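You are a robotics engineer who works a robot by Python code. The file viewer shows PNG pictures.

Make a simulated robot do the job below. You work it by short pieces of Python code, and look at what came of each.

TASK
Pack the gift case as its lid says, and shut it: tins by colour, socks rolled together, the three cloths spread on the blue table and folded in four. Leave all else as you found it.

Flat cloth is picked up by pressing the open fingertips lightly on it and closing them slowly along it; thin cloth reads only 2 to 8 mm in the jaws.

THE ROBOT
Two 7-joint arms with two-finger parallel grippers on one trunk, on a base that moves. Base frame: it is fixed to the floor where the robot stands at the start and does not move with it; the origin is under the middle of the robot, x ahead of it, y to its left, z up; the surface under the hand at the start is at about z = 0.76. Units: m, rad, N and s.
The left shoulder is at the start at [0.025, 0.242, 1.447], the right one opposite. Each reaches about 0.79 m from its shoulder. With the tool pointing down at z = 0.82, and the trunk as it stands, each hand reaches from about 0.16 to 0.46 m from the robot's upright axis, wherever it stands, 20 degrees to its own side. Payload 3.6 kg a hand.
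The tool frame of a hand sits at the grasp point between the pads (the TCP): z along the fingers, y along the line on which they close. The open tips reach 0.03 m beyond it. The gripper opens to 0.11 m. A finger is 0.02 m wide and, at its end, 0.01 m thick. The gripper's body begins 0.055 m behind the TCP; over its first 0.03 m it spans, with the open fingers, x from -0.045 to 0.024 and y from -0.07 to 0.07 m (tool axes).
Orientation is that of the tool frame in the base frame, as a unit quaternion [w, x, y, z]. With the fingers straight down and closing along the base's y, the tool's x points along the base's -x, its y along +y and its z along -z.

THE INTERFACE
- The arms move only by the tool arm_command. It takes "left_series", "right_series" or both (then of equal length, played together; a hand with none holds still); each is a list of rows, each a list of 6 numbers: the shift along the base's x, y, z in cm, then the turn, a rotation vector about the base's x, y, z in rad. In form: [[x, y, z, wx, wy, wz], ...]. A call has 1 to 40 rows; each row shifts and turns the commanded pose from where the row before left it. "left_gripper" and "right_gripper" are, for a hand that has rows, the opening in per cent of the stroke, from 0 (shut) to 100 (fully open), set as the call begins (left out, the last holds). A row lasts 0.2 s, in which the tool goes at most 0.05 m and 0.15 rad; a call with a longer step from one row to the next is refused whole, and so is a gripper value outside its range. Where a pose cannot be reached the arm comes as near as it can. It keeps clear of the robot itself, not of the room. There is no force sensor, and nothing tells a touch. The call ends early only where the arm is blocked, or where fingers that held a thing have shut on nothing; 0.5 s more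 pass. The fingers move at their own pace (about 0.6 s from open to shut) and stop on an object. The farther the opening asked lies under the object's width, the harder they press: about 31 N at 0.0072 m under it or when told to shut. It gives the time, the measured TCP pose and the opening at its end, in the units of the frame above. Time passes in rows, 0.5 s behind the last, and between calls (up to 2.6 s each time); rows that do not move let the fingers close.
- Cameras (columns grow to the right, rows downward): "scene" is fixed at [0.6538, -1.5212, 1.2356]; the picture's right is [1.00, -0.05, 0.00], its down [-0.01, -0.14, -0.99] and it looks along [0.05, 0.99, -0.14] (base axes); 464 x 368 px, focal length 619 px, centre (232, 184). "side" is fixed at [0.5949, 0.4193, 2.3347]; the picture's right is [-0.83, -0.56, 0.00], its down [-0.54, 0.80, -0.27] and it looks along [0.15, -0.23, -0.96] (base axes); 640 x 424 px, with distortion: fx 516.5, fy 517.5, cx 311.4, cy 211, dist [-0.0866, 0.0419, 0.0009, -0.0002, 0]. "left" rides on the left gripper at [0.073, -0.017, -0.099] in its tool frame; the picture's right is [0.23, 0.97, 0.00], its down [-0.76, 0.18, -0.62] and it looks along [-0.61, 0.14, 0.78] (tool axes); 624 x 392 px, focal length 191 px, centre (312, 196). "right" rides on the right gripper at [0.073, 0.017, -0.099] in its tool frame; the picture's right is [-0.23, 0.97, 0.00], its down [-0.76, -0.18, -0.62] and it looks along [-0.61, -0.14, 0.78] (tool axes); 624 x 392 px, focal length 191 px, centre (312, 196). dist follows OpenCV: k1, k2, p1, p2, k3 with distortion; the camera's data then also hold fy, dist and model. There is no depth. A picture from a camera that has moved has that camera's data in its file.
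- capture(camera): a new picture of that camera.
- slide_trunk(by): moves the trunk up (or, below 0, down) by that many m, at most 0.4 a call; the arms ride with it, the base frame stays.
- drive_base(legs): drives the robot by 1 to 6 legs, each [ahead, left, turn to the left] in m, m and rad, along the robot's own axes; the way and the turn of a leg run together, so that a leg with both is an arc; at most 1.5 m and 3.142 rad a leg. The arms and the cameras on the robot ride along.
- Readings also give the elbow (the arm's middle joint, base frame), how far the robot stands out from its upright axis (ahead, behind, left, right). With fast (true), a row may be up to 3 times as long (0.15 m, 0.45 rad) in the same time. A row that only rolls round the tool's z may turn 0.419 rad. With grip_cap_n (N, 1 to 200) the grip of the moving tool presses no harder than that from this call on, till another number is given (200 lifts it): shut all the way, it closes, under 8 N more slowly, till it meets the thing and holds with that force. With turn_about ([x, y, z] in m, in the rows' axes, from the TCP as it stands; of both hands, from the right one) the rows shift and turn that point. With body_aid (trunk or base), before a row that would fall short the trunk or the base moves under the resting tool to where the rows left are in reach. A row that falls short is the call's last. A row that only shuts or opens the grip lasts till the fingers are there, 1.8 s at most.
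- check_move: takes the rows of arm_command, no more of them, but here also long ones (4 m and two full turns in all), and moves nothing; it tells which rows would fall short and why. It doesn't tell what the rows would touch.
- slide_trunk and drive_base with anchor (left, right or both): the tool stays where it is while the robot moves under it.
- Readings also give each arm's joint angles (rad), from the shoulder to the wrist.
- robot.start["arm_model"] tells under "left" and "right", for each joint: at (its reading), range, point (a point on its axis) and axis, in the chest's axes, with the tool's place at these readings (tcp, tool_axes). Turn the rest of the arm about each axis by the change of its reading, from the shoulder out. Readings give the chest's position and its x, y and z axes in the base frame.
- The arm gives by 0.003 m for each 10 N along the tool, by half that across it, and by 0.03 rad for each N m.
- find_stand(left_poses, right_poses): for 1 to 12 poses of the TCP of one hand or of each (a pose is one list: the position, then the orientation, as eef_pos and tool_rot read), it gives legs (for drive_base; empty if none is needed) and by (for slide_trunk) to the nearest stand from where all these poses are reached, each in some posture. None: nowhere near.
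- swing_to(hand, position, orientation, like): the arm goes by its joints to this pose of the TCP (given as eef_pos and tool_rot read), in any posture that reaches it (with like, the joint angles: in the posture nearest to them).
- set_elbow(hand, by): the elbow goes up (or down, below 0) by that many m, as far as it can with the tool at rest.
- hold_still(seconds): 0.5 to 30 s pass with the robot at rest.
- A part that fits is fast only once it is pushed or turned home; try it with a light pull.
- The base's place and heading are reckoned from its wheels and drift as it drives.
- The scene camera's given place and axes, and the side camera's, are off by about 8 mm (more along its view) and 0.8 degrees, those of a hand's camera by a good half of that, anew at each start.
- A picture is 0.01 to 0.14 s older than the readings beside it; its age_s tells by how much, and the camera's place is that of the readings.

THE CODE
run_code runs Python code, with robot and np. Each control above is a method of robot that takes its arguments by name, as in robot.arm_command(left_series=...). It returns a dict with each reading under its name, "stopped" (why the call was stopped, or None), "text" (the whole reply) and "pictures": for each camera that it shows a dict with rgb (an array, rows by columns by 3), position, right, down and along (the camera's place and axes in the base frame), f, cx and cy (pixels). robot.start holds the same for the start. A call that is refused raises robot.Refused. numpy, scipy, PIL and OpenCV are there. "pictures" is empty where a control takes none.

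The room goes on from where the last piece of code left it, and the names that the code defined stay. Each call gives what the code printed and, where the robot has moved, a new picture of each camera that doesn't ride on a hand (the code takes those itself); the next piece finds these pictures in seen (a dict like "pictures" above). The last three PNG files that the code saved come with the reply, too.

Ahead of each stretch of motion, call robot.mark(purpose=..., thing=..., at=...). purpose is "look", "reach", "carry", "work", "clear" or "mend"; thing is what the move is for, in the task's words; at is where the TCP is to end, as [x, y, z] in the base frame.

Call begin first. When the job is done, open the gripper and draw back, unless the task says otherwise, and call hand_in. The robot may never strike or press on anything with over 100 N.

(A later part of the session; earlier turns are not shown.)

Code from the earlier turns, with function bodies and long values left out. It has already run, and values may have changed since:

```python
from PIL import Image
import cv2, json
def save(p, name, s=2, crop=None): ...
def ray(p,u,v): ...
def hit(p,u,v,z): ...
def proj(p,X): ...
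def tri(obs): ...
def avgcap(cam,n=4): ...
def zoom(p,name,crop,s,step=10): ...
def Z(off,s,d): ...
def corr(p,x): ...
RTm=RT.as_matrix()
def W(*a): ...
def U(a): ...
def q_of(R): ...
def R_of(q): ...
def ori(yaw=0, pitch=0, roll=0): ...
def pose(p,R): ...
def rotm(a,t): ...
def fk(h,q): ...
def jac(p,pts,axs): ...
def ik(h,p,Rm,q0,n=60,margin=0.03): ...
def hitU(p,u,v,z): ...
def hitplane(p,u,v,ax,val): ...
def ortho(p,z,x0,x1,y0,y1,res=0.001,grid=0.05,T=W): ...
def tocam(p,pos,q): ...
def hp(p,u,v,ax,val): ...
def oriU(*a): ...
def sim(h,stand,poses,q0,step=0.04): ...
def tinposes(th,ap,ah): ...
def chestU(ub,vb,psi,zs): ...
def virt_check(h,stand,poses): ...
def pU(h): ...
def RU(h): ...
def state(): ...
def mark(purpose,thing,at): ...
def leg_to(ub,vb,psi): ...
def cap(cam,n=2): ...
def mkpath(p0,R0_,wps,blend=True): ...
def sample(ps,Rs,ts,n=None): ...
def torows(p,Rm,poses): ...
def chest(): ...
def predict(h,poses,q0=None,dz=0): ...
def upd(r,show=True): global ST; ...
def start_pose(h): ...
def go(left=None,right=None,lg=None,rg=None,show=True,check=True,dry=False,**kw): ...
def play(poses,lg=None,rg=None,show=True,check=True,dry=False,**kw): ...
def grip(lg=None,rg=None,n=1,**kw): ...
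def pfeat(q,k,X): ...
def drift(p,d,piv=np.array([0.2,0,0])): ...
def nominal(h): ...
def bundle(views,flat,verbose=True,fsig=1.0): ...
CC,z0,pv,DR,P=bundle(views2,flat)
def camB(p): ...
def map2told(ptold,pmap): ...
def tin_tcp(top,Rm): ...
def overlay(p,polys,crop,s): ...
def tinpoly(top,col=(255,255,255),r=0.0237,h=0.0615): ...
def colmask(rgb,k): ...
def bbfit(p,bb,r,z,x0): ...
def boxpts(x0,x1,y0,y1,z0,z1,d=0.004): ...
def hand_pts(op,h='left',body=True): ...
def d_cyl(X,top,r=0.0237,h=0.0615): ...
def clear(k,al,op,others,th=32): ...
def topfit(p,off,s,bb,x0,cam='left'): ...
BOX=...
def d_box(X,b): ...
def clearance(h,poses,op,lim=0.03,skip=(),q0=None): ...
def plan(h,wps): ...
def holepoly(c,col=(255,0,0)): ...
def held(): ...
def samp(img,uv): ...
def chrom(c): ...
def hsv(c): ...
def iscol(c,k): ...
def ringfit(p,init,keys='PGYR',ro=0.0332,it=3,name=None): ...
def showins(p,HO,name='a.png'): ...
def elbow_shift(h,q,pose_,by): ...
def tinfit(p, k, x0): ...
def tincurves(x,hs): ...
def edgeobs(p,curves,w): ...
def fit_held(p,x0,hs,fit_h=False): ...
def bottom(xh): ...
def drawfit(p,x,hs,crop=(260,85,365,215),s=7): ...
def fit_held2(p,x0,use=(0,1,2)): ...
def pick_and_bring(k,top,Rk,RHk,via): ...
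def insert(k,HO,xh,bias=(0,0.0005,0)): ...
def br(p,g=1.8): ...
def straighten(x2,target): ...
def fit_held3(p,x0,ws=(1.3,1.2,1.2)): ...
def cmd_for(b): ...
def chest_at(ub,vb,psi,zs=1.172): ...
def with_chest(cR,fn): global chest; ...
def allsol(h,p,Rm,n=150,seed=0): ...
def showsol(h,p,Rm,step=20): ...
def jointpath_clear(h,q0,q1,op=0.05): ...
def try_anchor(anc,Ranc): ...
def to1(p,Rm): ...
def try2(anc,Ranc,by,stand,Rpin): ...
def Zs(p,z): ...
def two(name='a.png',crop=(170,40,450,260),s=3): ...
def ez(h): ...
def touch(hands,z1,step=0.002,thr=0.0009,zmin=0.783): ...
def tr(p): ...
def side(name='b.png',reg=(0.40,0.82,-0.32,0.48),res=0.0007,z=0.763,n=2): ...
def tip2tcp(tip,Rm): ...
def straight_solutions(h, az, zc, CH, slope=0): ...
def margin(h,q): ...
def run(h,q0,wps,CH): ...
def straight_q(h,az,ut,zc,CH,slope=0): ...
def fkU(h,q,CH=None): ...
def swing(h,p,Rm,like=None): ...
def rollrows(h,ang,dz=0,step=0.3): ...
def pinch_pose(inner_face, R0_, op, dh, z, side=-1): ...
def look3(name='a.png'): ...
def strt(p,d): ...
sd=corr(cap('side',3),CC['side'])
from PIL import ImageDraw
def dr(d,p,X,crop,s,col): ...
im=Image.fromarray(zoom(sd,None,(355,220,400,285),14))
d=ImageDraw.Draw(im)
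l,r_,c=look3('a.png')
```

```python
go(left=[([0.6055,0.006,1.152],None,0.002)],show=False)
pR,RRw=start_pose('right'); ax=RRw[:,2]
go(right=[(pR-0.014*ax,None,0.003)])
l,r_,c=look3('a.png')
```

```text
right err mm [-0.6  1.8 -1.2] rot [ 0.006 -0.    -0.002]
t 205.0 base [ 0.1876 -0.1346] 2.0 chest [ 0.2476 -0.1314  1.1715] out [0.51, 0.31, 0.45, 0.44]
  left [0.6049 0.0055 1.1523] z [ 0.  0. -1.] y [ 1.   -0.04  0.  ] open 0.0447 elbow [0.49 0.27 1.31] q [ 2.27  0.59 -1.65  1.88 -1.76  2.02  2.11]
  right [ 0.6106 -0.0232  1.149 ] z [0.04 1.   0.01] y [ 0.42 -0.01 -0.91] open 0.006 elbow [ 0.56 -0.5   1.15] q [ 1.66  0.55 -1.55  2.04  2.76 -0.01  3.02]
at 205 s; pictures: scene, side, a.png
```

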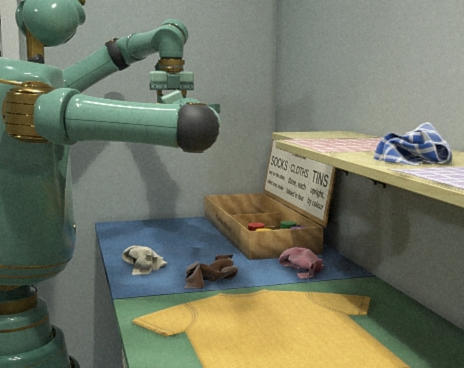

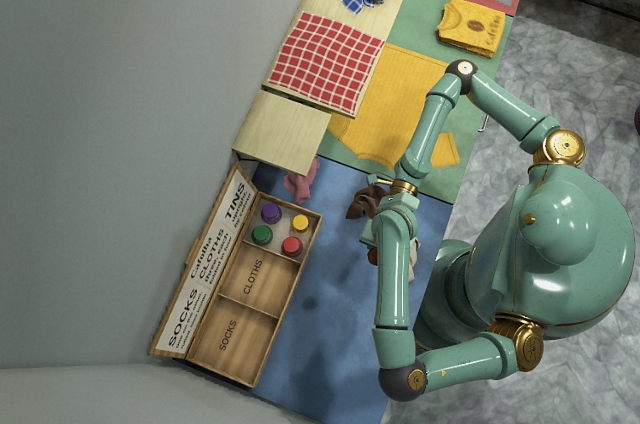

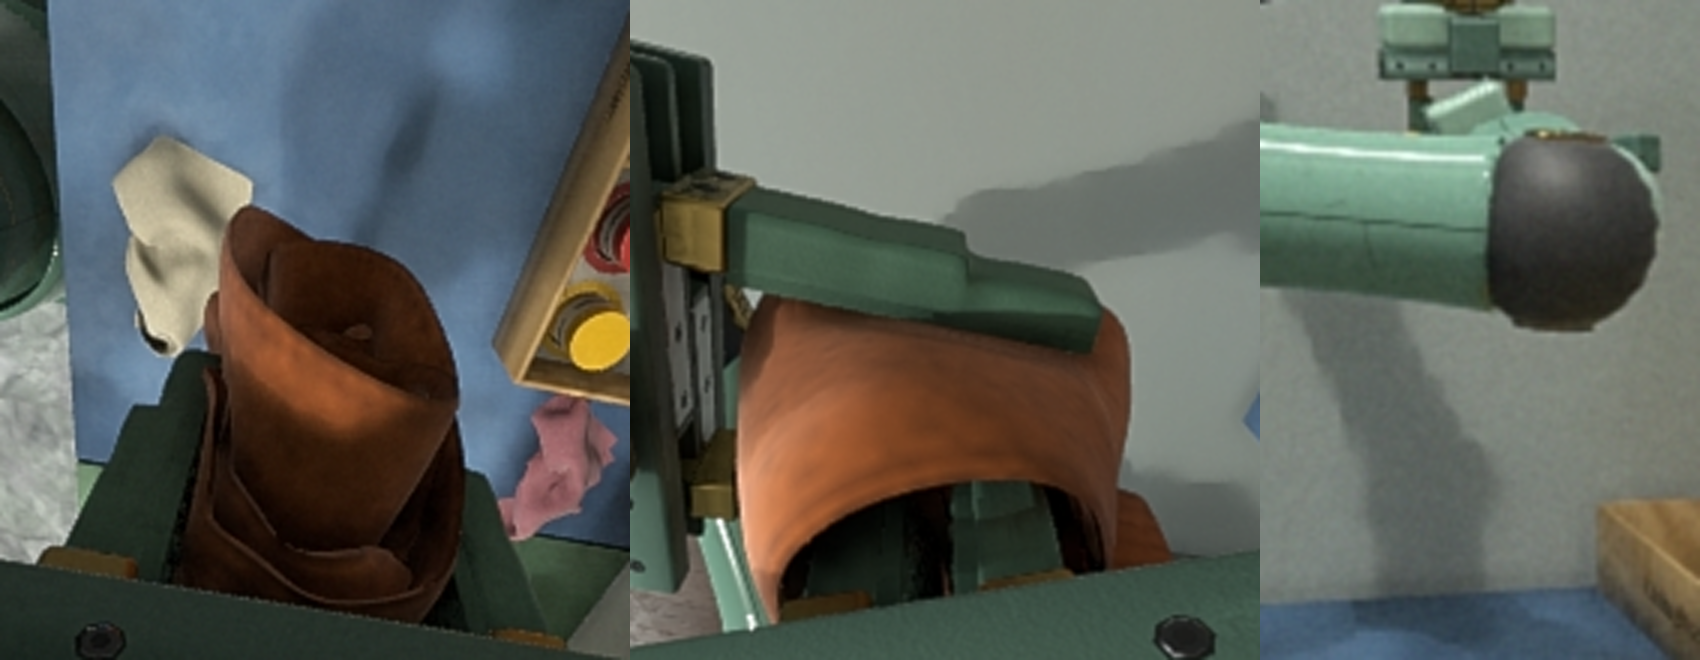

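```python
mark('clear','socks',pR-0.03*ax)
go(right=[(pR-0.0145*ax,None,0.003,3),(pR-0.030*ax,None,0.003)],rg=0.012,show=False)
grip(lg=0.0,grip_cap_n=8,n=4)
l,r_,c=look3('a.png')
```

```text
left err mm [-0.2  0.5 -0.1] rot [-0.001 -0.006  0.001]
t 209.2 base [ 0.1876 -0.1346] 2.0 chest [ 0.2476 -0.1314  1.1715] out [0.51, 0.31, 0.45, 0.46]
  left [0.6053 0.0065 1.1519] z [ 0.01 -0.   -1.  ] y [ 1.   -0.03  0.01] open 0.0345 elbow [0.49 0.27 1.31] q [ 2.27  0.6  -1.65  1.88 -1.76  2.02  2.12]
  right [ 0.6112 -0.0408  1.1494] z [0.04 1.   0.  ] y [ 0.42 -0.01 -0.91] open 0.0111 elbow [ 0.55 -0.52  1.15] q [ 1.65  0.6  -1.54  2.07  2.78 -0.04  3.02]
at 211 s; pictures: scene, side, a.png
```

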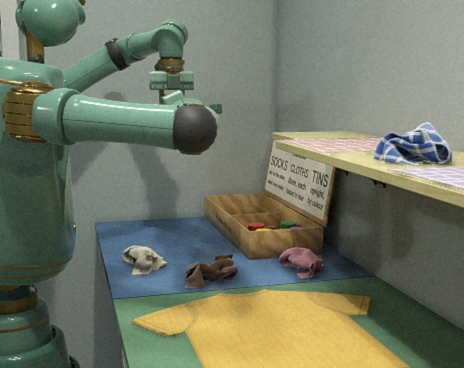

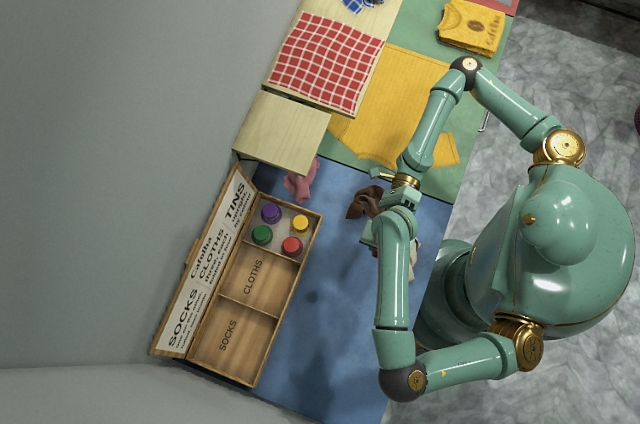

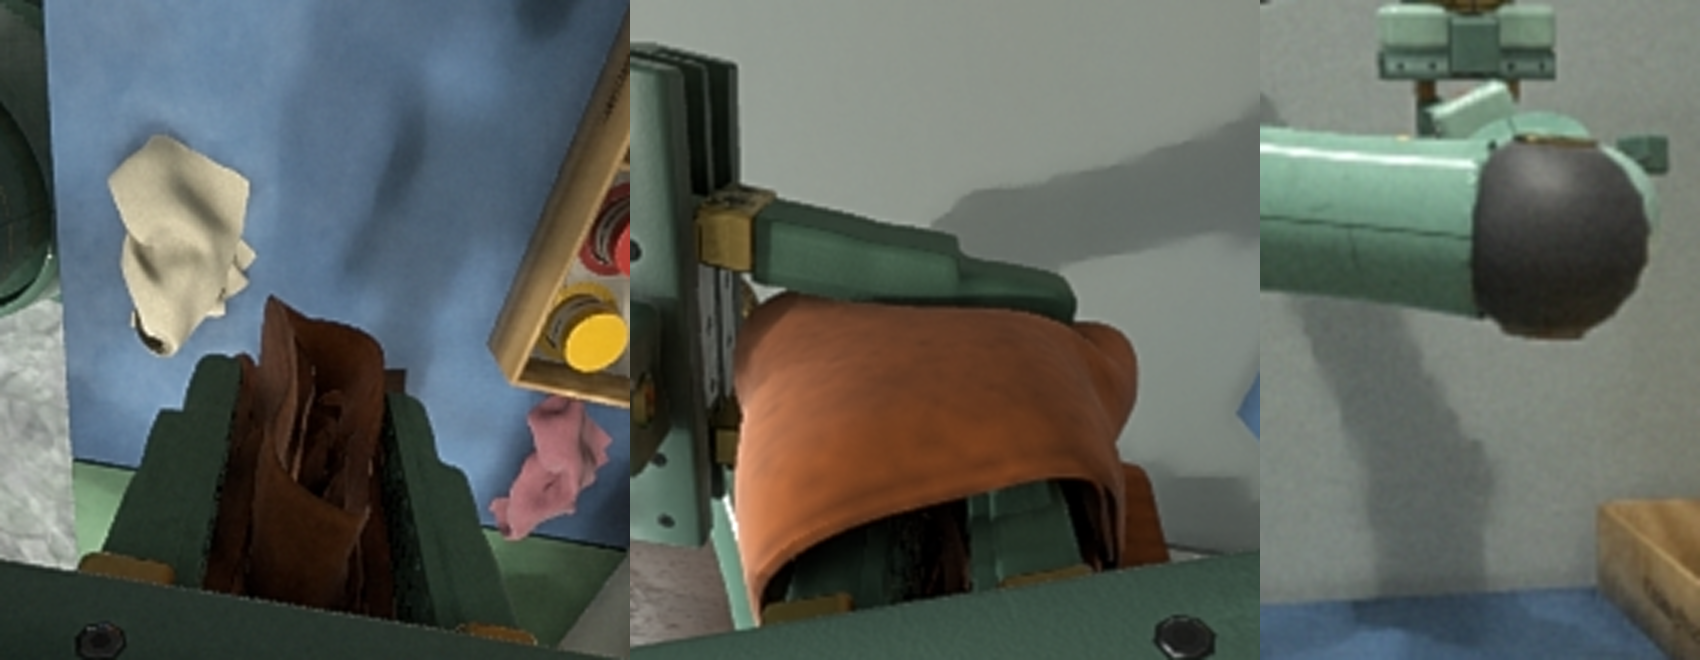

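```python
l=corr(cap('left',3),CC['left']); r_=corr(cap('right',3),CC['right'])
def gam(a,g=0.6): return (255*(np.asarray(a)/255.)**g).astype(np.uint8)
Image.fromarray(gam(zoom(l,None,(255,110,375,240),8))).save('a.png')
Image.fromarray(gam(zoom(r_,None,(200,60,420,260),5),0.75)).save('b.png')
c=robot.capture(camera='left'); print(c['text'][:600])
```

```text
taken
at 212 s; pictures: a.png, b.png
```

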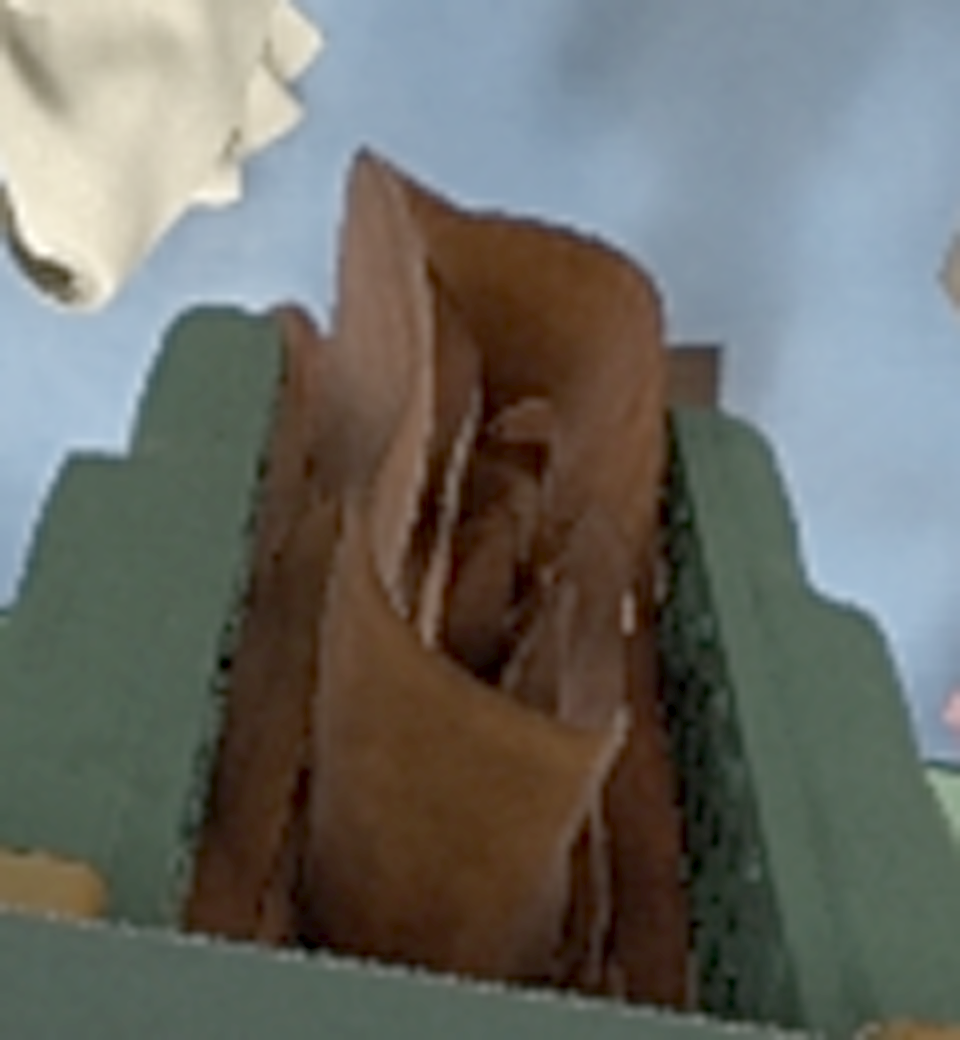

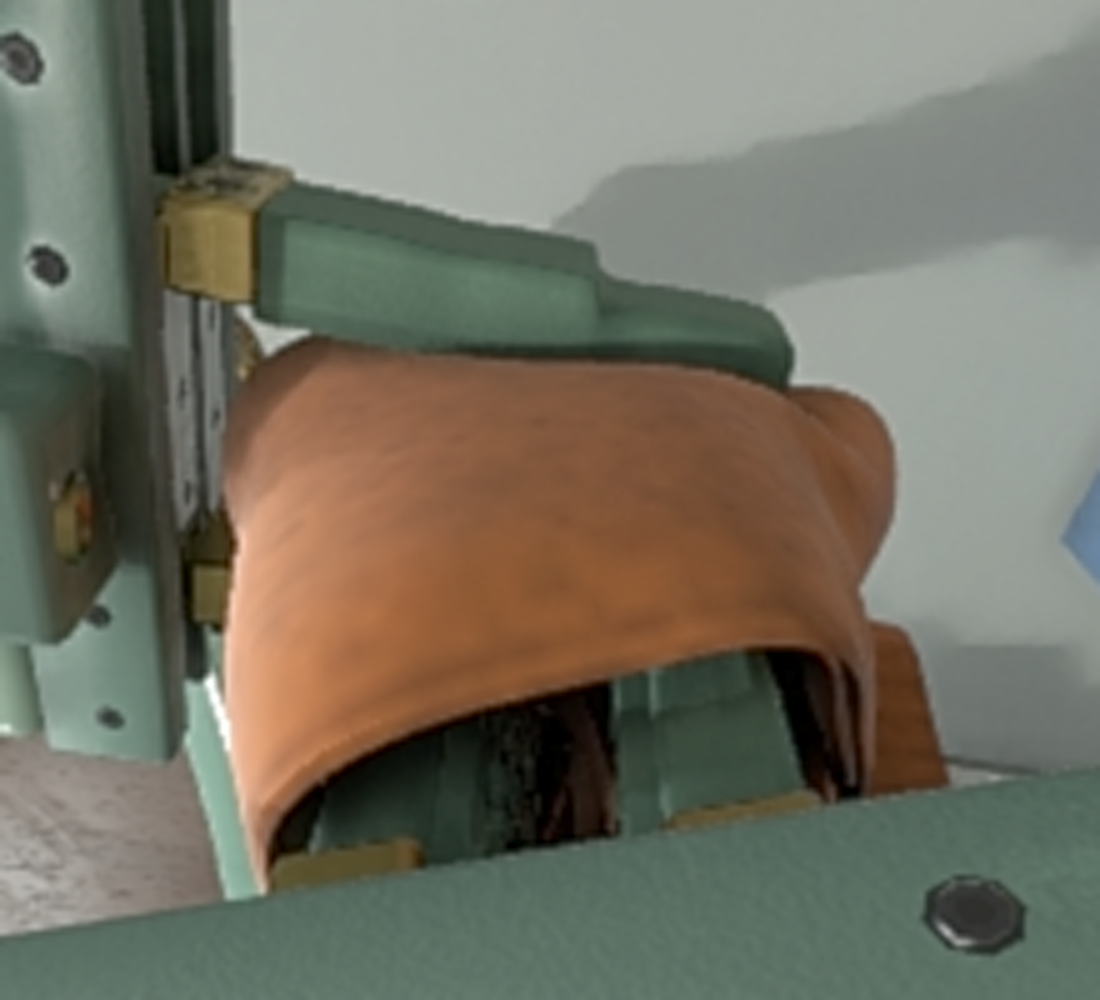

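```python
grip(lg=0.0,grip_cap_n=16,n=3)
go(right=[(pR-0.042*ax,None,0.003)])
l=corr(cap('left',2),CC['left']); r_=corr(cap('right',2),CC['right'])
Image.fromarray(np.hstack([gam(zoom(l,None,(255,110,375,240),6)),gam(zoom(r_,None,(200,65,420,260),4),0.75)])).save('a.png')
```

```text
left err mm [-0.4  0.4  0. ] rot [0.002 0.001 0.001]
t 213.4 base [ 0.1876 -0.1346] 2.0 chest [ 0.2476 -0.1314  1.1715] out [0.51, 0.31, 0.45, 0.46]
  left [0.6051 0.0064 1.152 ] z [-0.  0. -1.] y [ 1.   -0.03 -0.  ] open 0.0291 elbow [0.49 0.27 1.31] q [ 2.27  0.59 -1.65  1.88 -1.76  2.03  2.11]
  right [ 0.6114 -0.0416  1.1491] z [0.04 1.   0.01] y [ 0.42 -0.01 -0.91] open 0.0111 elbow [ 0.55 -0.52  1.15] q [ 1.65  0.61 -1.54  2.07  2.78 -0.04  3.02]
right err mm [-0.5  0.5 -0.6] rot [ 0.006 -0.    -0.002]
t 215.1 base [ 0.1876 -0.1346] 2.0 chest [ 0.2475 -0.1314  1.1716] out [0.51, 0.31, 0.45, 0.47]
  left [0.6048 0.0058 1.1527] z [-0.  0. -1.] y [ 1.   -0.04 -0.  ] open 0.0162 elbow [0.49 0.27 1.31] q [ 2.27  0.59 -1.65  1.88 -1.76  2.03  2.11]
  right [ 0.6098 -0.0524  1.1496] z [0.04 1.   0.01] y [ 0.42 -0.01 -0.91] open 0.0114 elbow [ 0.55 -0.53  1.14] q [ 1.64  0.64 -1.53  2.09  2.79 -0.06  3.02]
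at 216 s; pictures: scene, side, a.png
```

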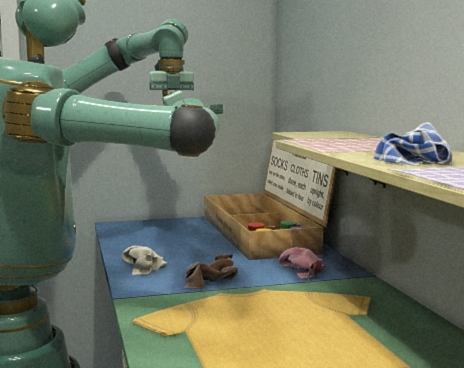

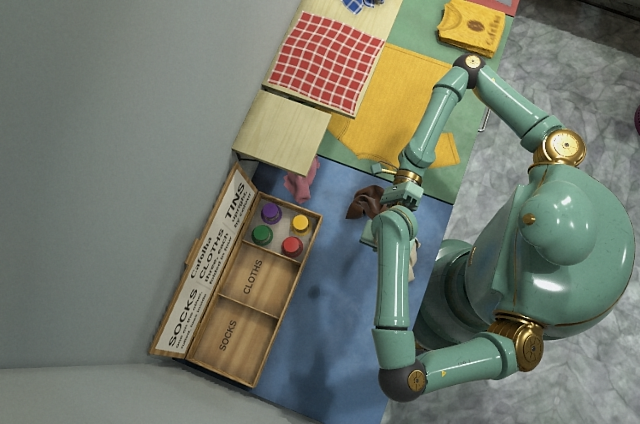

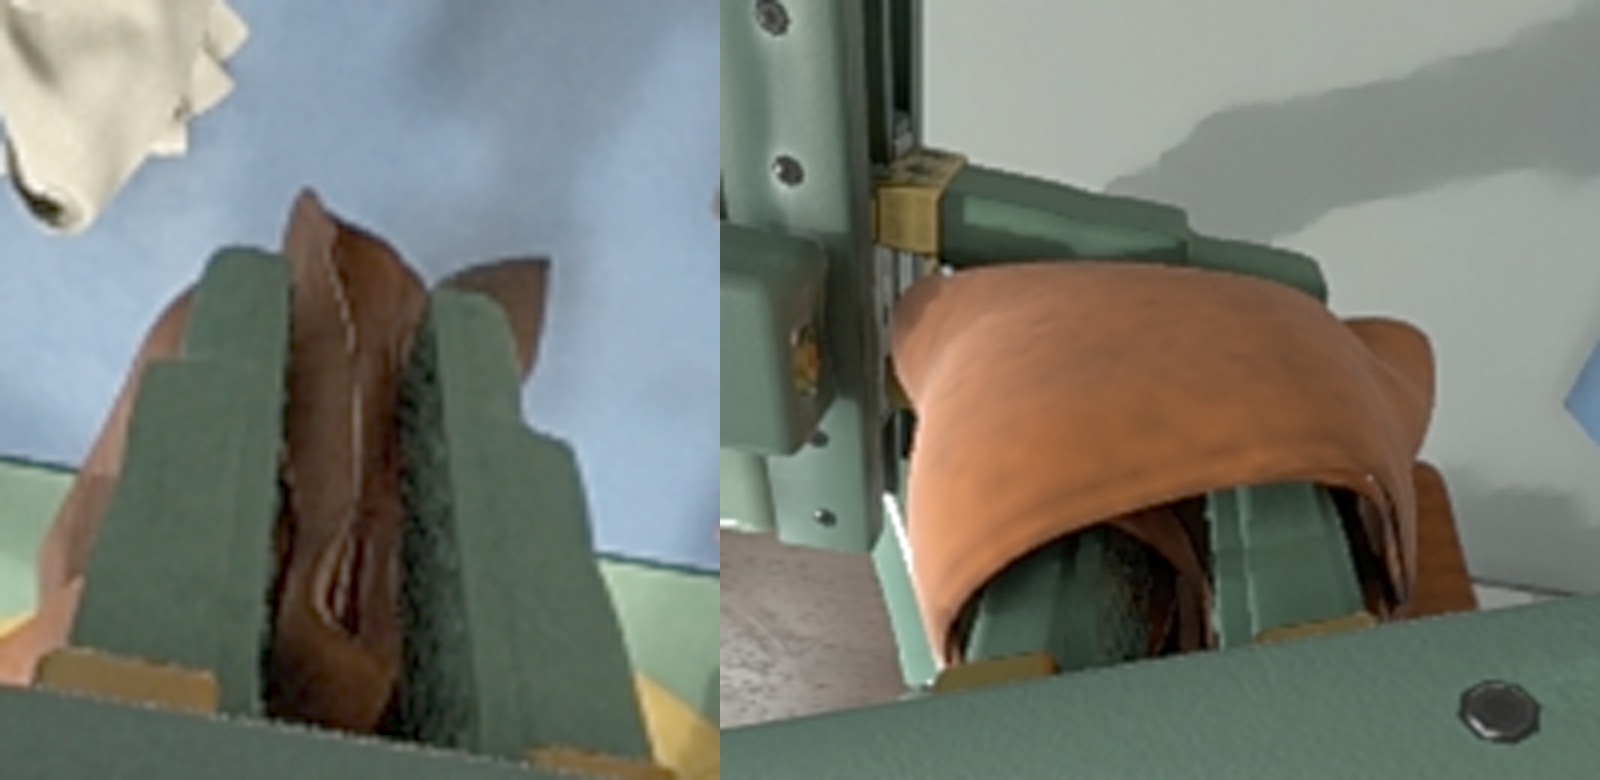

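```python
go(right=[(pR-0.062*ax,None,0.003)])
def lr(name='a.png'):
    l=corr(cap('left',2),CC['left']); r_=corr(cap('right',2),CC['right'])
    Image.fromarray(np.hstack([gam(zoom(l,None,(245,110,385,240),6)),gam(zoom(r_,None,(200,65,420,260),4),0.75)])).save(name); return l,r_
l,r_=lr()
```

```text
right err mm [-0.2  1.4 -0.7] rot [ 0.006  0.001 -0.003]
t 218.6 base [ 0.1876 -0.1346] 2.0 chest [ 0.2476 -0.1314  1.1715] out [0.51, 0.31, 0.45, 0.48]
  left [0.6049 0.0052 1.1523] z [ 0.  0. -1.] y [ 1.   -0.04  0.  ] open 0.012 elbow [0.49 0.27 1.31] q [ 2.27  0.59 -1.65  1.88 -1.76  2.02  2.11]
  right [ 0.6094 -0.0715  1.1495] z [0.04 1.   0.01] y [ 0.42 -0.01 -0.91] open 0.0117 elbow [ 0.54 -0.54  1.14] q [ 1.62  0.7  -1.51  2.12  2.8  -0.11  3.02]
at 220 s; pictures: scene, side, a.png
```

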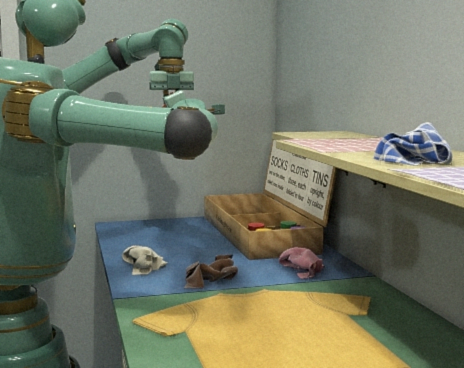

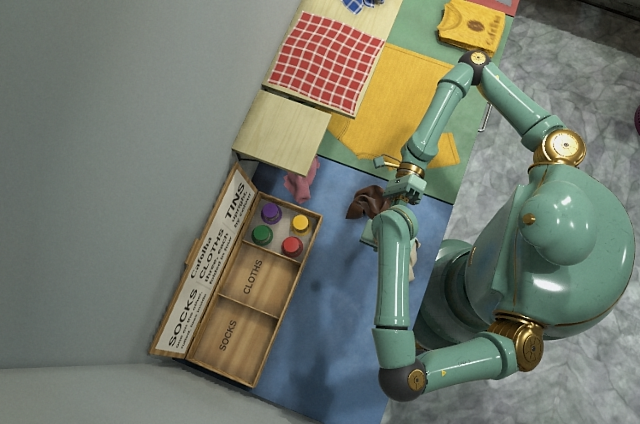

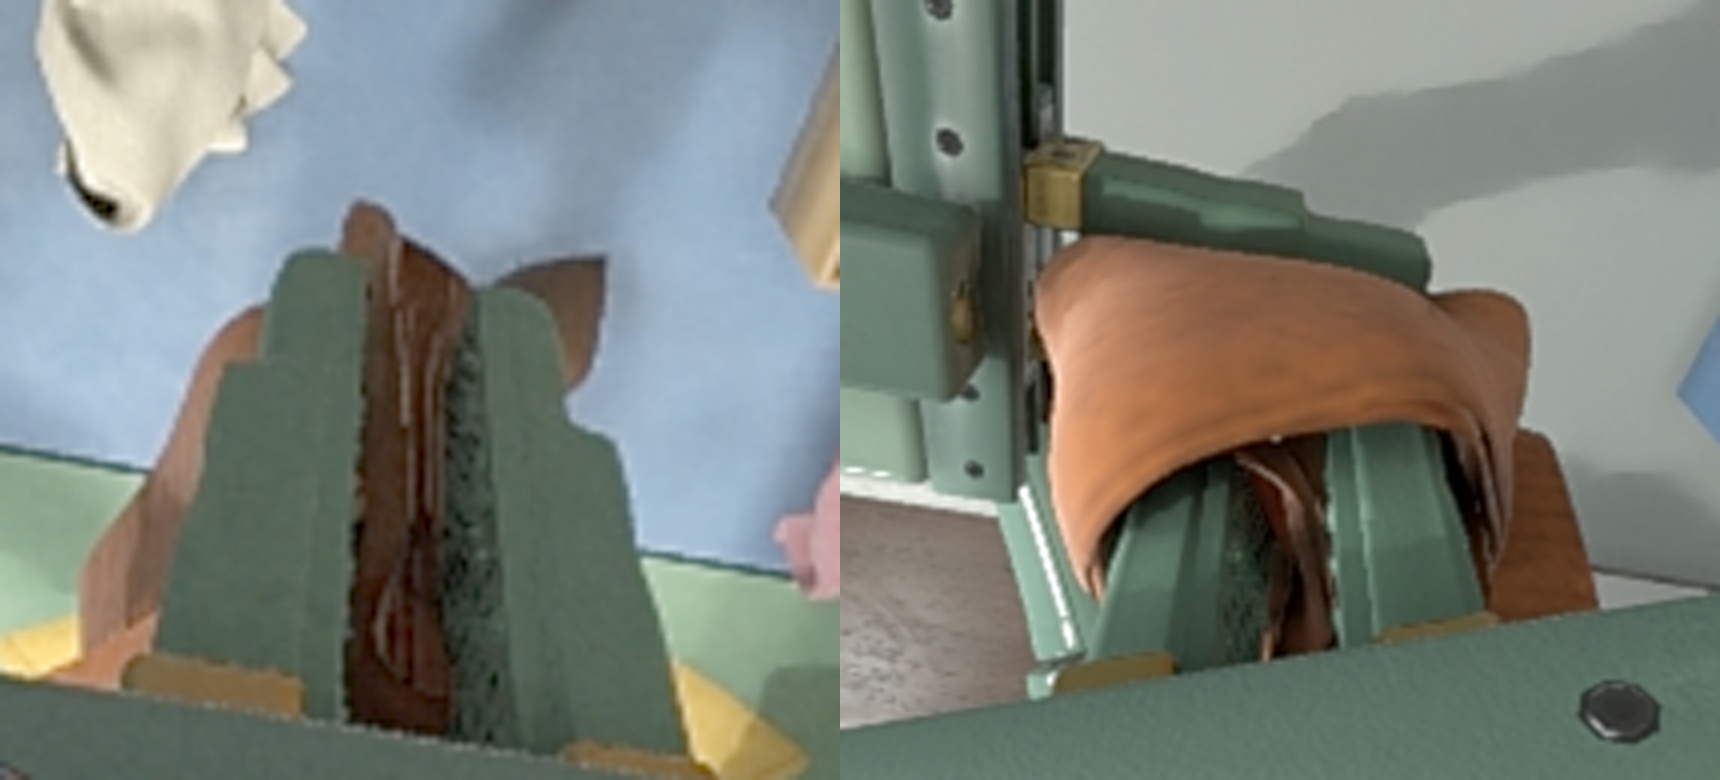

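```python
mark('clear','socks',pR-0.105*ax)
go(right=[(pR-0.105*ax,None,0.004)])
l,r_=lr()
```

```text
right err mm [-0.7  0.6 -1.6] rot [ 0.006 -0.002 -0.003]
t 222.9 base [ 0.1876 -0.1346] 2.0 chest [ 0.2475 -0.1316  1.1716] out [0.51, 0.31, 0.45, 0.52]
  left [0.6048 0.0059 1.1519] z [ 0.  0. -1.] y [ 1.   -0.04  0.  ] open 0.0117 elbow [0.49 0.27 1.31] q [ 2.27  0.59 -1.65  1.88 -1.76  2.03  2.11]
  right [ 0.6074 -0.1153  1.1486] z [0.04 1.   0.01] y [ 0.42 -0.01 -0.91] open 0.012 elbow [ 0.51 -0.58  1.13] q [ 1.57  0.85 -1.46  2.17  2.85 -0.22  3.02]
at 224 s; pictures: scene, side, a.png
```

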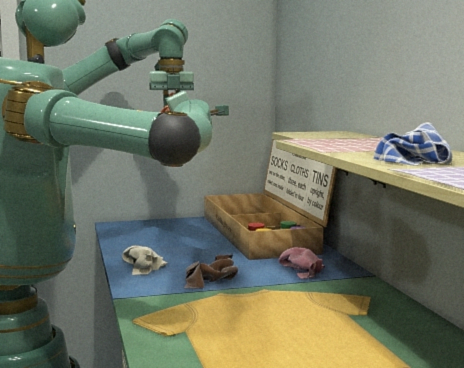

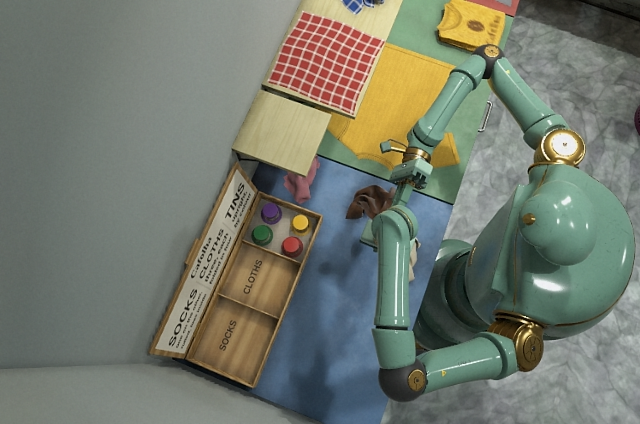

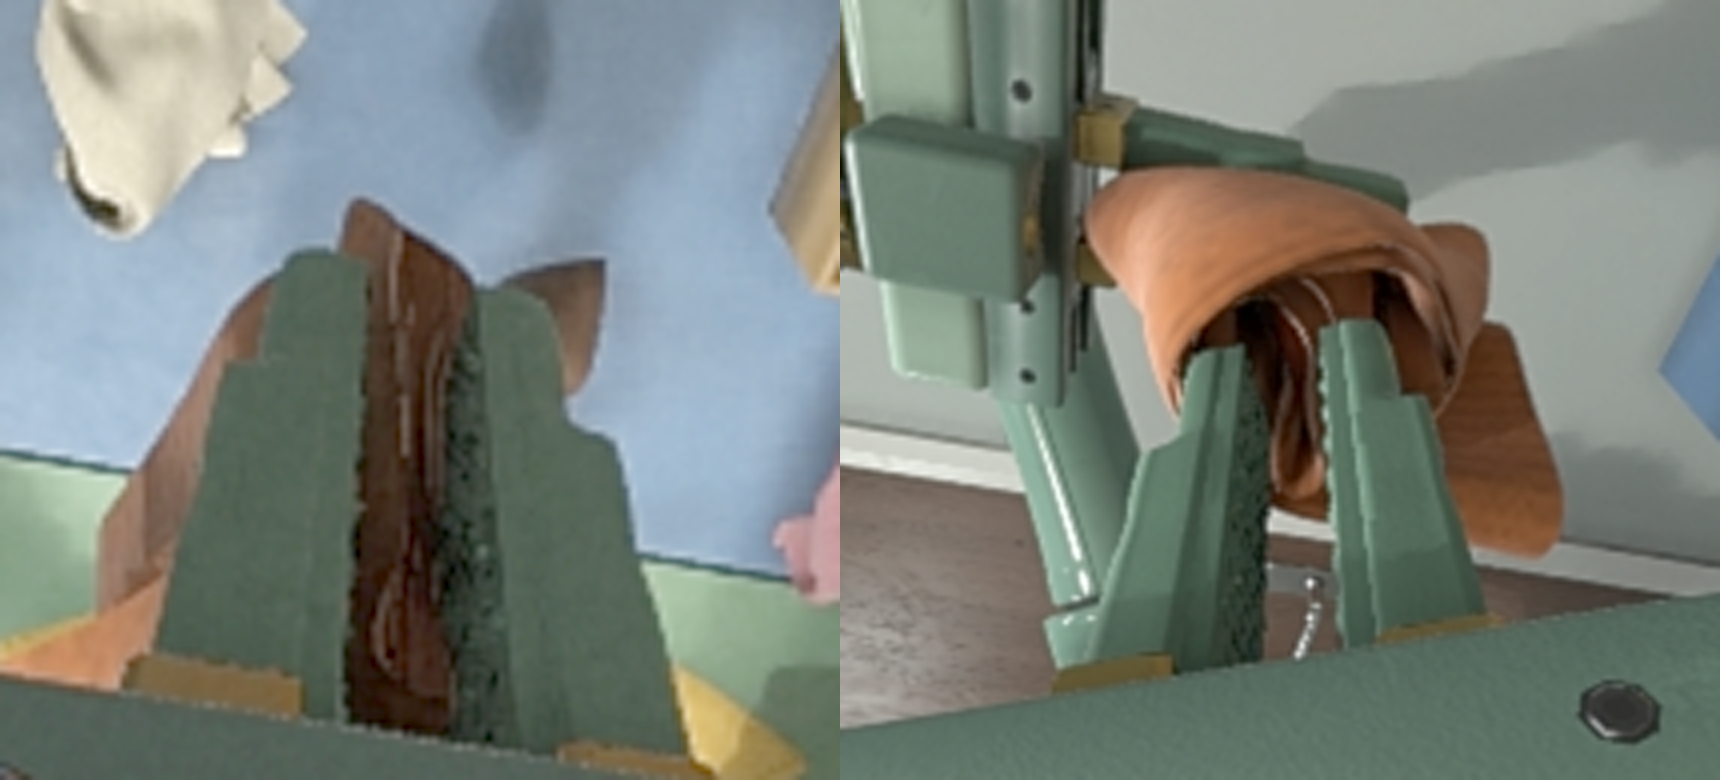

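```python
mark('carry','socks',[0.86,0.31,0.82])
go(left=[([0.612,0.035,1.150],None,0.008),([0.665,0.075,1.125],None,0.014)])
l=corr(cap('left',2),CC['left']); r_=corr(cap('right',3),CC['right']); sd=corr(cap('side',3),CC['side'])
print(proj(r_,W(pU('left'))),proj(sd,W(pU('left'))))
Image.fromarray(np.hstack([gam(zoom(l,None,(225,110,385,240),6)),gam(zoom(r_,None,(240,30,370,160),6),0.75)])).save('a.png')
```

```text
left err mm [-0.8  0.6 -0.2] rot [ 0.004 -0.002 -0.002]
t 226.8 base [ 0.1876 -0.1346] 2.0 chest [ 0.2477 -0.1314  1.1715] out [0.54, 0.31, 0.49, 0.52]
  left [0.6642 0.0756 1.1248] z [ 0.  0. -1.] y [ 1.   -0.04  0.  ] open 0.0117 elbow [0.48 0.3  1.29] q [ 2.23  0.7  -1.77  1.74 -1.84  2.    1.85]
  right [ 0.6076 -0.1156  1.1485] z [0.04 1.   0.01] y [ 0.42 -0.01 -0.91] open 0.012 elbow [ 0.51 -0.58  1.13] q [ 1.57  0.85 -1.46  2.17  2.85 -0.22  3.02]
[[336.0091  77.0039]] [[347.6211 266.9343]]
at 228 s; pictures: scene, side, a.png
```

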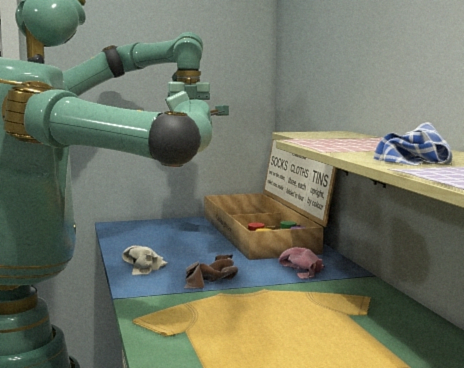

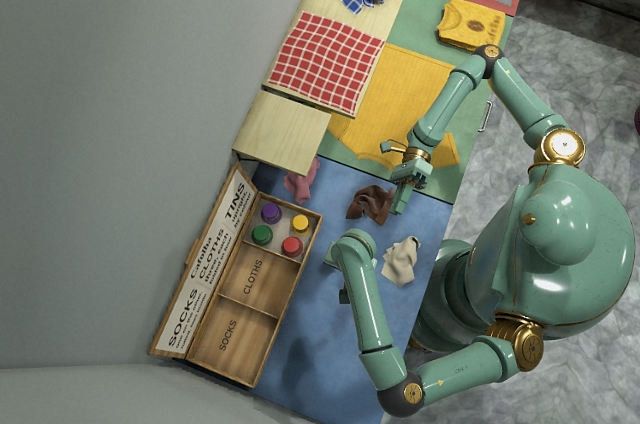

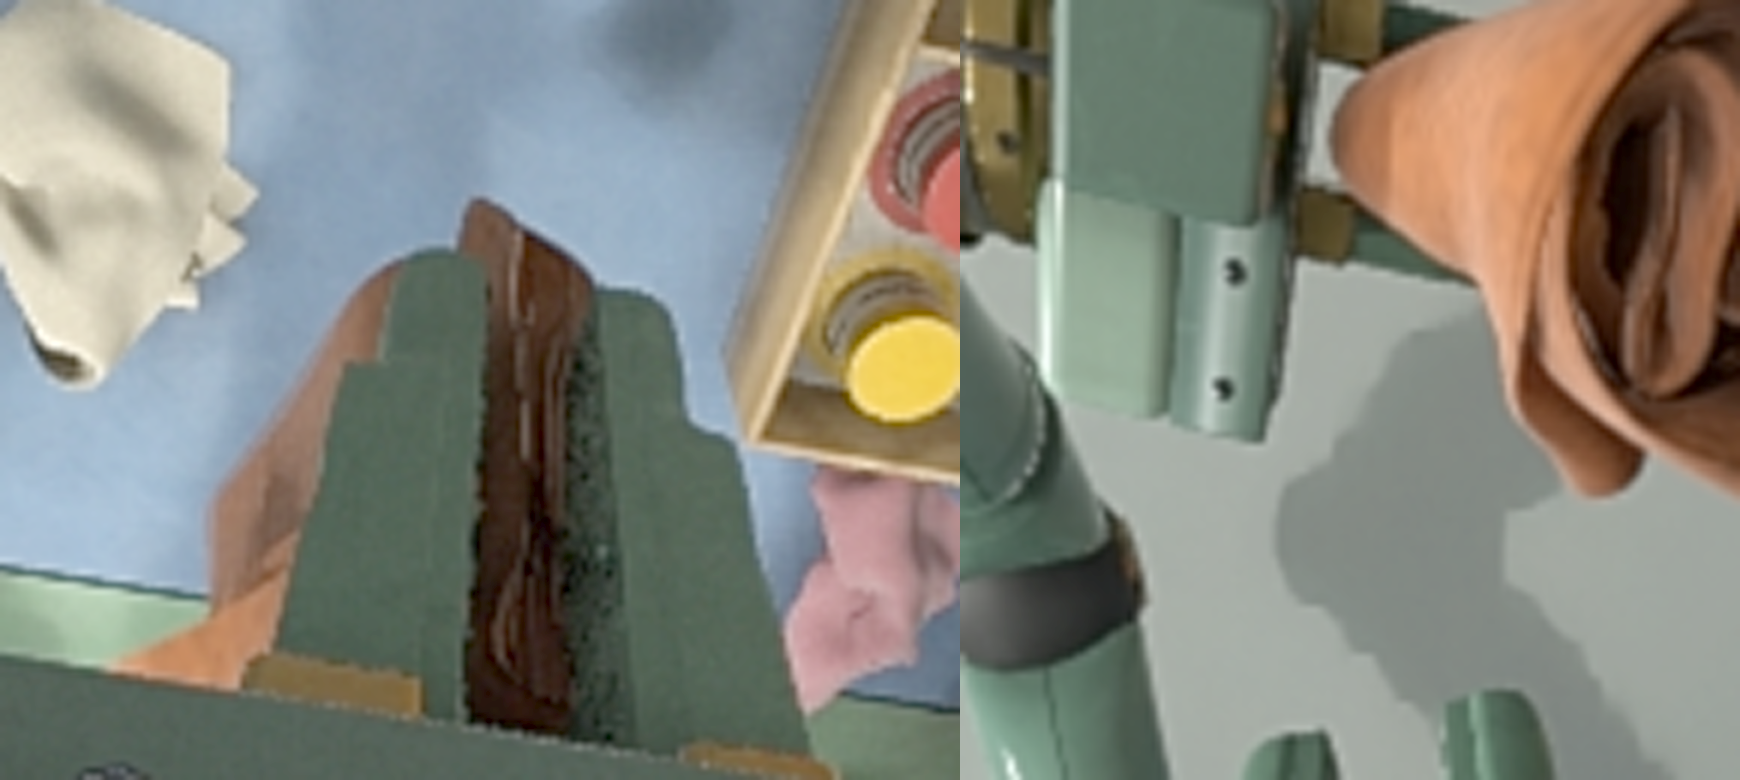

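```python
def orthoV(p,v,u0,u1,z0,z1,res=0.0002,grid=0.02):
    uu,zz=np.meshgrid(np.arange(u0,u1,res),np.arange(z1,z0,-res))
    X=np.stack([uu,np.full_like(uu,v),zz],-1).reshape(-1,3)@RTm.T
    q=proj(p,X).reshape(*uu.shape,2).astype(np.float32)
    im=Image.fromarray(gam(cv2.remap(p['rgb'],q[...,0],q[...,1],cv2.INTER_CUBIC),0.8)); d=ImageDraw.Draw(im)
    for u in np.arange(np.ceil(u0/grid)*grid,u1,grid):
        x=(u-u0)/res; d.line([(x,0),(x,12)],fill=(255,255,0)); d.text((x+2,12),'%.2f'%u,fill=(255,255,0))
        for z in np.arange(np.ceil(z0/grid)*grid,z1,grid): y=(z1-z)/res; d.ellipse([x-1,y-1,x+1,y+1],fill=(0,255,255))
    for z in np.arange(np.ceil(z0/grid)*grid,z1,grid): y=(z1-z)/res; d.text((2,y),'%.2f'%z,fill=(255,255,0))
    return np.asarray(im)
print(np.allclose(W([1,2,3]),RTm@np.array([1,2,3])), U(r_['position']))
Image.fromarray(orthoV(r_,0.0,0.58,0.75,1.02,1.2)).save('a.png')
```

```text
True [ 0.6801 -0.2147  1.1614]
at 228 s; pictures: a.png
```

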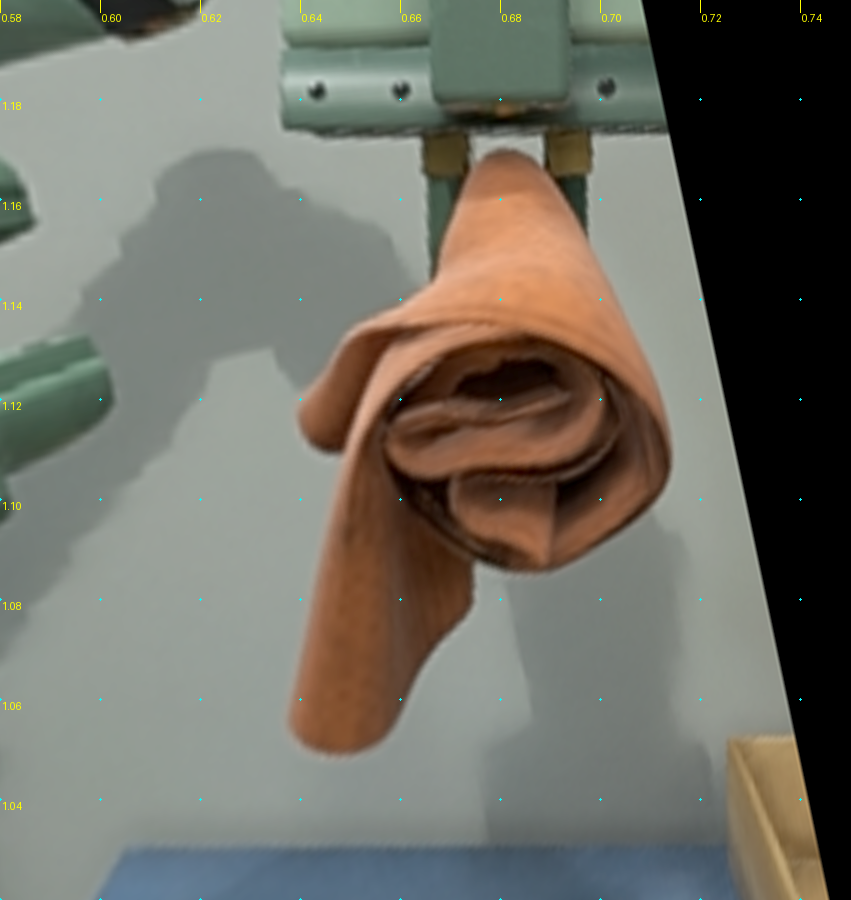

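```python
print({k:np.round(v,3).tolist() for k,v in BOX.items() if not k.startswith('lid')})
for nm,w in (('A',[([0.75,0.22,1.02],oriU(-90,0,25),0.03),([0.88,0.335,0.94],oriU(-90,0,40),0.03),([0.895,0.335,0.855],oriU(-90,0,40),0.015),([0.865,0.335,0.82],oriU(-90,0,25),0.008)]),
             ('B',[([0.75,0.22,1.02],oriU(-45,10,20),0.03),([0.855,0.35,0.93],oriU(0,20,38),0.03),([0.858,0.355,0.855],oriU(0,20,38),0.015),([0.858,0.315,0.818],oriU(0,20,35),0.008)])):
    ps=plan('left',w); print(nm,ps[-1][1][:,2].round(2)); o=clearance('left',ps,0.02)
    print(np.array([x[1] for x in o])[::3].round(2)); print('elbow v max',max(x[2][3][1] for x in o))
    go(left=w,dry=True)
```

```text
{'shelf': [[0.844, -0.293, 1.08], [1.06, -0.11, 1.102]], 'shelf2': [[0.782, -1.3, 1.085], [1.06, -0.303, 1.112]], 'back': [[1.056, -2.0, 0.0], [1.3, 1.0, 3.0]], 'wall': [[-1.0, 0.465, 0.0], [1.3, 0.8, 3.0]], 'table': [[0.414, -1.3, 0.7], [1.06, 0.464, 0.759]], 'caseF': [[0.789, -0.094, 0.7], [0.797, 0.44, 0.838]], 'caseB': [[0.991, -0.094, 0.7], [0.999, 0.44, 0.838]], 'caseR': [[0.789, -0.094, 0.7], [0.999, -0.086, 0.838]], 'caseL': [[0.789, 0.432, 0.7], [0.999, 0.44, 0.838]]}
A [ 0.42  0.   -0.91]
left 25 rows; ik err 0.0002 end q [ 1.43  0.55 -1.63  0.43 -1.63  0.95  1.1 ] elbow [0.52 0.26 1.08] {('caseF', 'hand'): (0.008, 24), ('table', 'hand'): (0.025, 24)}
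[[ 2.2   0.76 -1.78  1.76 -1.9   1.93  1.85]
 [ 2.1   0.93 -1.81  1.8  -2.04  1.68  1.87]
 [ 1.95  1.05 -1.8   1.75 -2.15  1.38  1.89]
 [ 1.8   1.01 -1.77  1.47 -2.09  1.09  1.8 ]
 [ 1.63  0.88 -1.68  1.05 -1.88  0.81  1.57]
 [ 1.53  0.79 -1.64  0.88 -1.79  0.72  1.48]
 [ 1.43  0.69 -1.58  0.68 -1.68  0.65  1.33]
 [ 1.43  0.64 -1.61  0.59 -1.66  0.79  1.23]
 [ 1.43  0.55 -1.63  0.43 -1.63  0.95  1.1 ]]
elbow v max 0.37381703225394913
CHECK 25 rows: every row is in reach
B [ 0.28  0.57 -0.77]
left 26 rows; ik err 0.0251 end q [ 1.4   0.17 -1.16  0.03 -2.86  1.13  3.  ] elbow [0.56 0.15 1.08] {('caseF', 'hand'): (0.01, 25), ('table', 'hand'): (0.022, 25)}
[[ 2.2   0.75 -1.78  1.75 -1.9   1.94  1.96]
 [ 2.09  0.9  -1.79  1.78 -2.08  1.76  2.31]
 [ 1.96  0.98 -1.79  1.73 -2.27  1.59  2.67]
 [ 1.86  0.88 -1.84  1.52 -2.48  1.55  3.  ]
 [ 1.54  0.68 -1.45  1.04 -2.86  1.68  3.  ]
 [ 1.49  0.37 -1.36  0.39 -2.86  1.43  3.  ]
 [ 1.44  0.21 -1.23  0.03 -2.86  1.15  3.  ]
 [ 1.42  0.19 -1.2   0.03 -2.86  1.14  3.  ]
 [ 1.4   0.17 -1.17  0.03 -2.86  1.13  3.  ]]
elbow v max 0.3601913375144506
CHECK 26 rows: left hand would fall short: row 13, 14, 16, 18, 21, 25 (row 13: joint 5, 7 at its end (1 is at the shoulder); short by 0.017 m and 0.087 rad; another posture of the arm reaches the last pose; with body_aid the robot looks for a place from which the rows are in reach)
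at 228 s; pictures: scene, side
```

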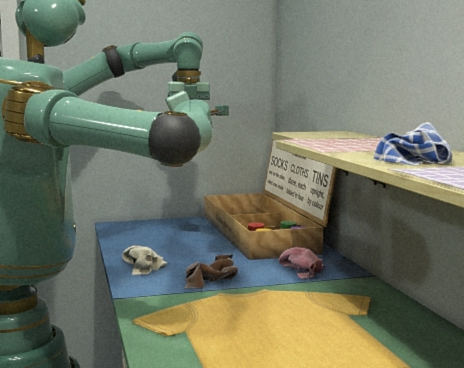

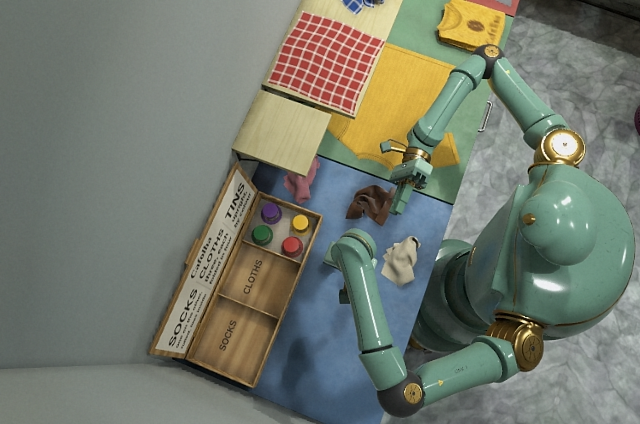

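```python
w=[([0.765,0.16,1.04],oriU(-90,0,12),0.03),([0.855,0.31,0.96],oriU(-90,0,32),0.03),([0.892,0.337,0.89],oriU(-90,0,42),0.015)]
o=clearance('left',plan('left',w),0.02); print('elbow v max',max(x[2][3][1] for x in o))
mark('carry','socks',[0.87,0.337,0.82])
go(left=w)
def ls(name='a.png',c1=(205,90,405,250),c2=(195,165,285,245)):
    l=corr(cap('left',2),CC['left']); sc=corr(cap('scene',3),CC['scene'])
    Image.fromarray(np.hstack([gam(zoom(l,None,c1,5),0.8),gam(zoom(sc,None,c2,10),0.8)])).save(name); return l,sc
l,sc=ls(); sd=side('b.png',(0.74,1.04,0.15,0.47),0.0004,z=0.8)
```

```text
left 18 rows; ik err 0.0001 end q [ 1.47  0.78 -1.57  0.84 -1.8   0.67  1.46] elbow [0.49 0.32 1.11] {}
elbow v max 0.3442345357448073
left err mm [-1.4  0.7  0. ] rot [ 0.002  0.002 -0.002]
t 232.4 base [ 0.1876 -0.1346] 2.0 chest [ 0.2476 -0.1314  1.1713] out [0.75, 0.31, 0.55, 0.52]
  left [0.8906 0.3377 0.89  ] z [ 0.67  0.   -0.74] y [ 0.74 -0.    0.67] open 0.0111 elbow [0.48 0.32 1.11] q [ 1.47  0.79 -1.57  0.86 -1.82  0.68  1.46]
  right [ 0.6074 -0.1156  1.1487] z [0.04 1.   0.01] y [ 0.42 -0.01 -0.91] open 0.012 elbow [ 0.51 -0.58  1.13] q [ 1.57  0.85 -1.46  2.17  2.85 -0.22  3.02]
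at 234 s; pictures: scene, side, a.png, b.png
```

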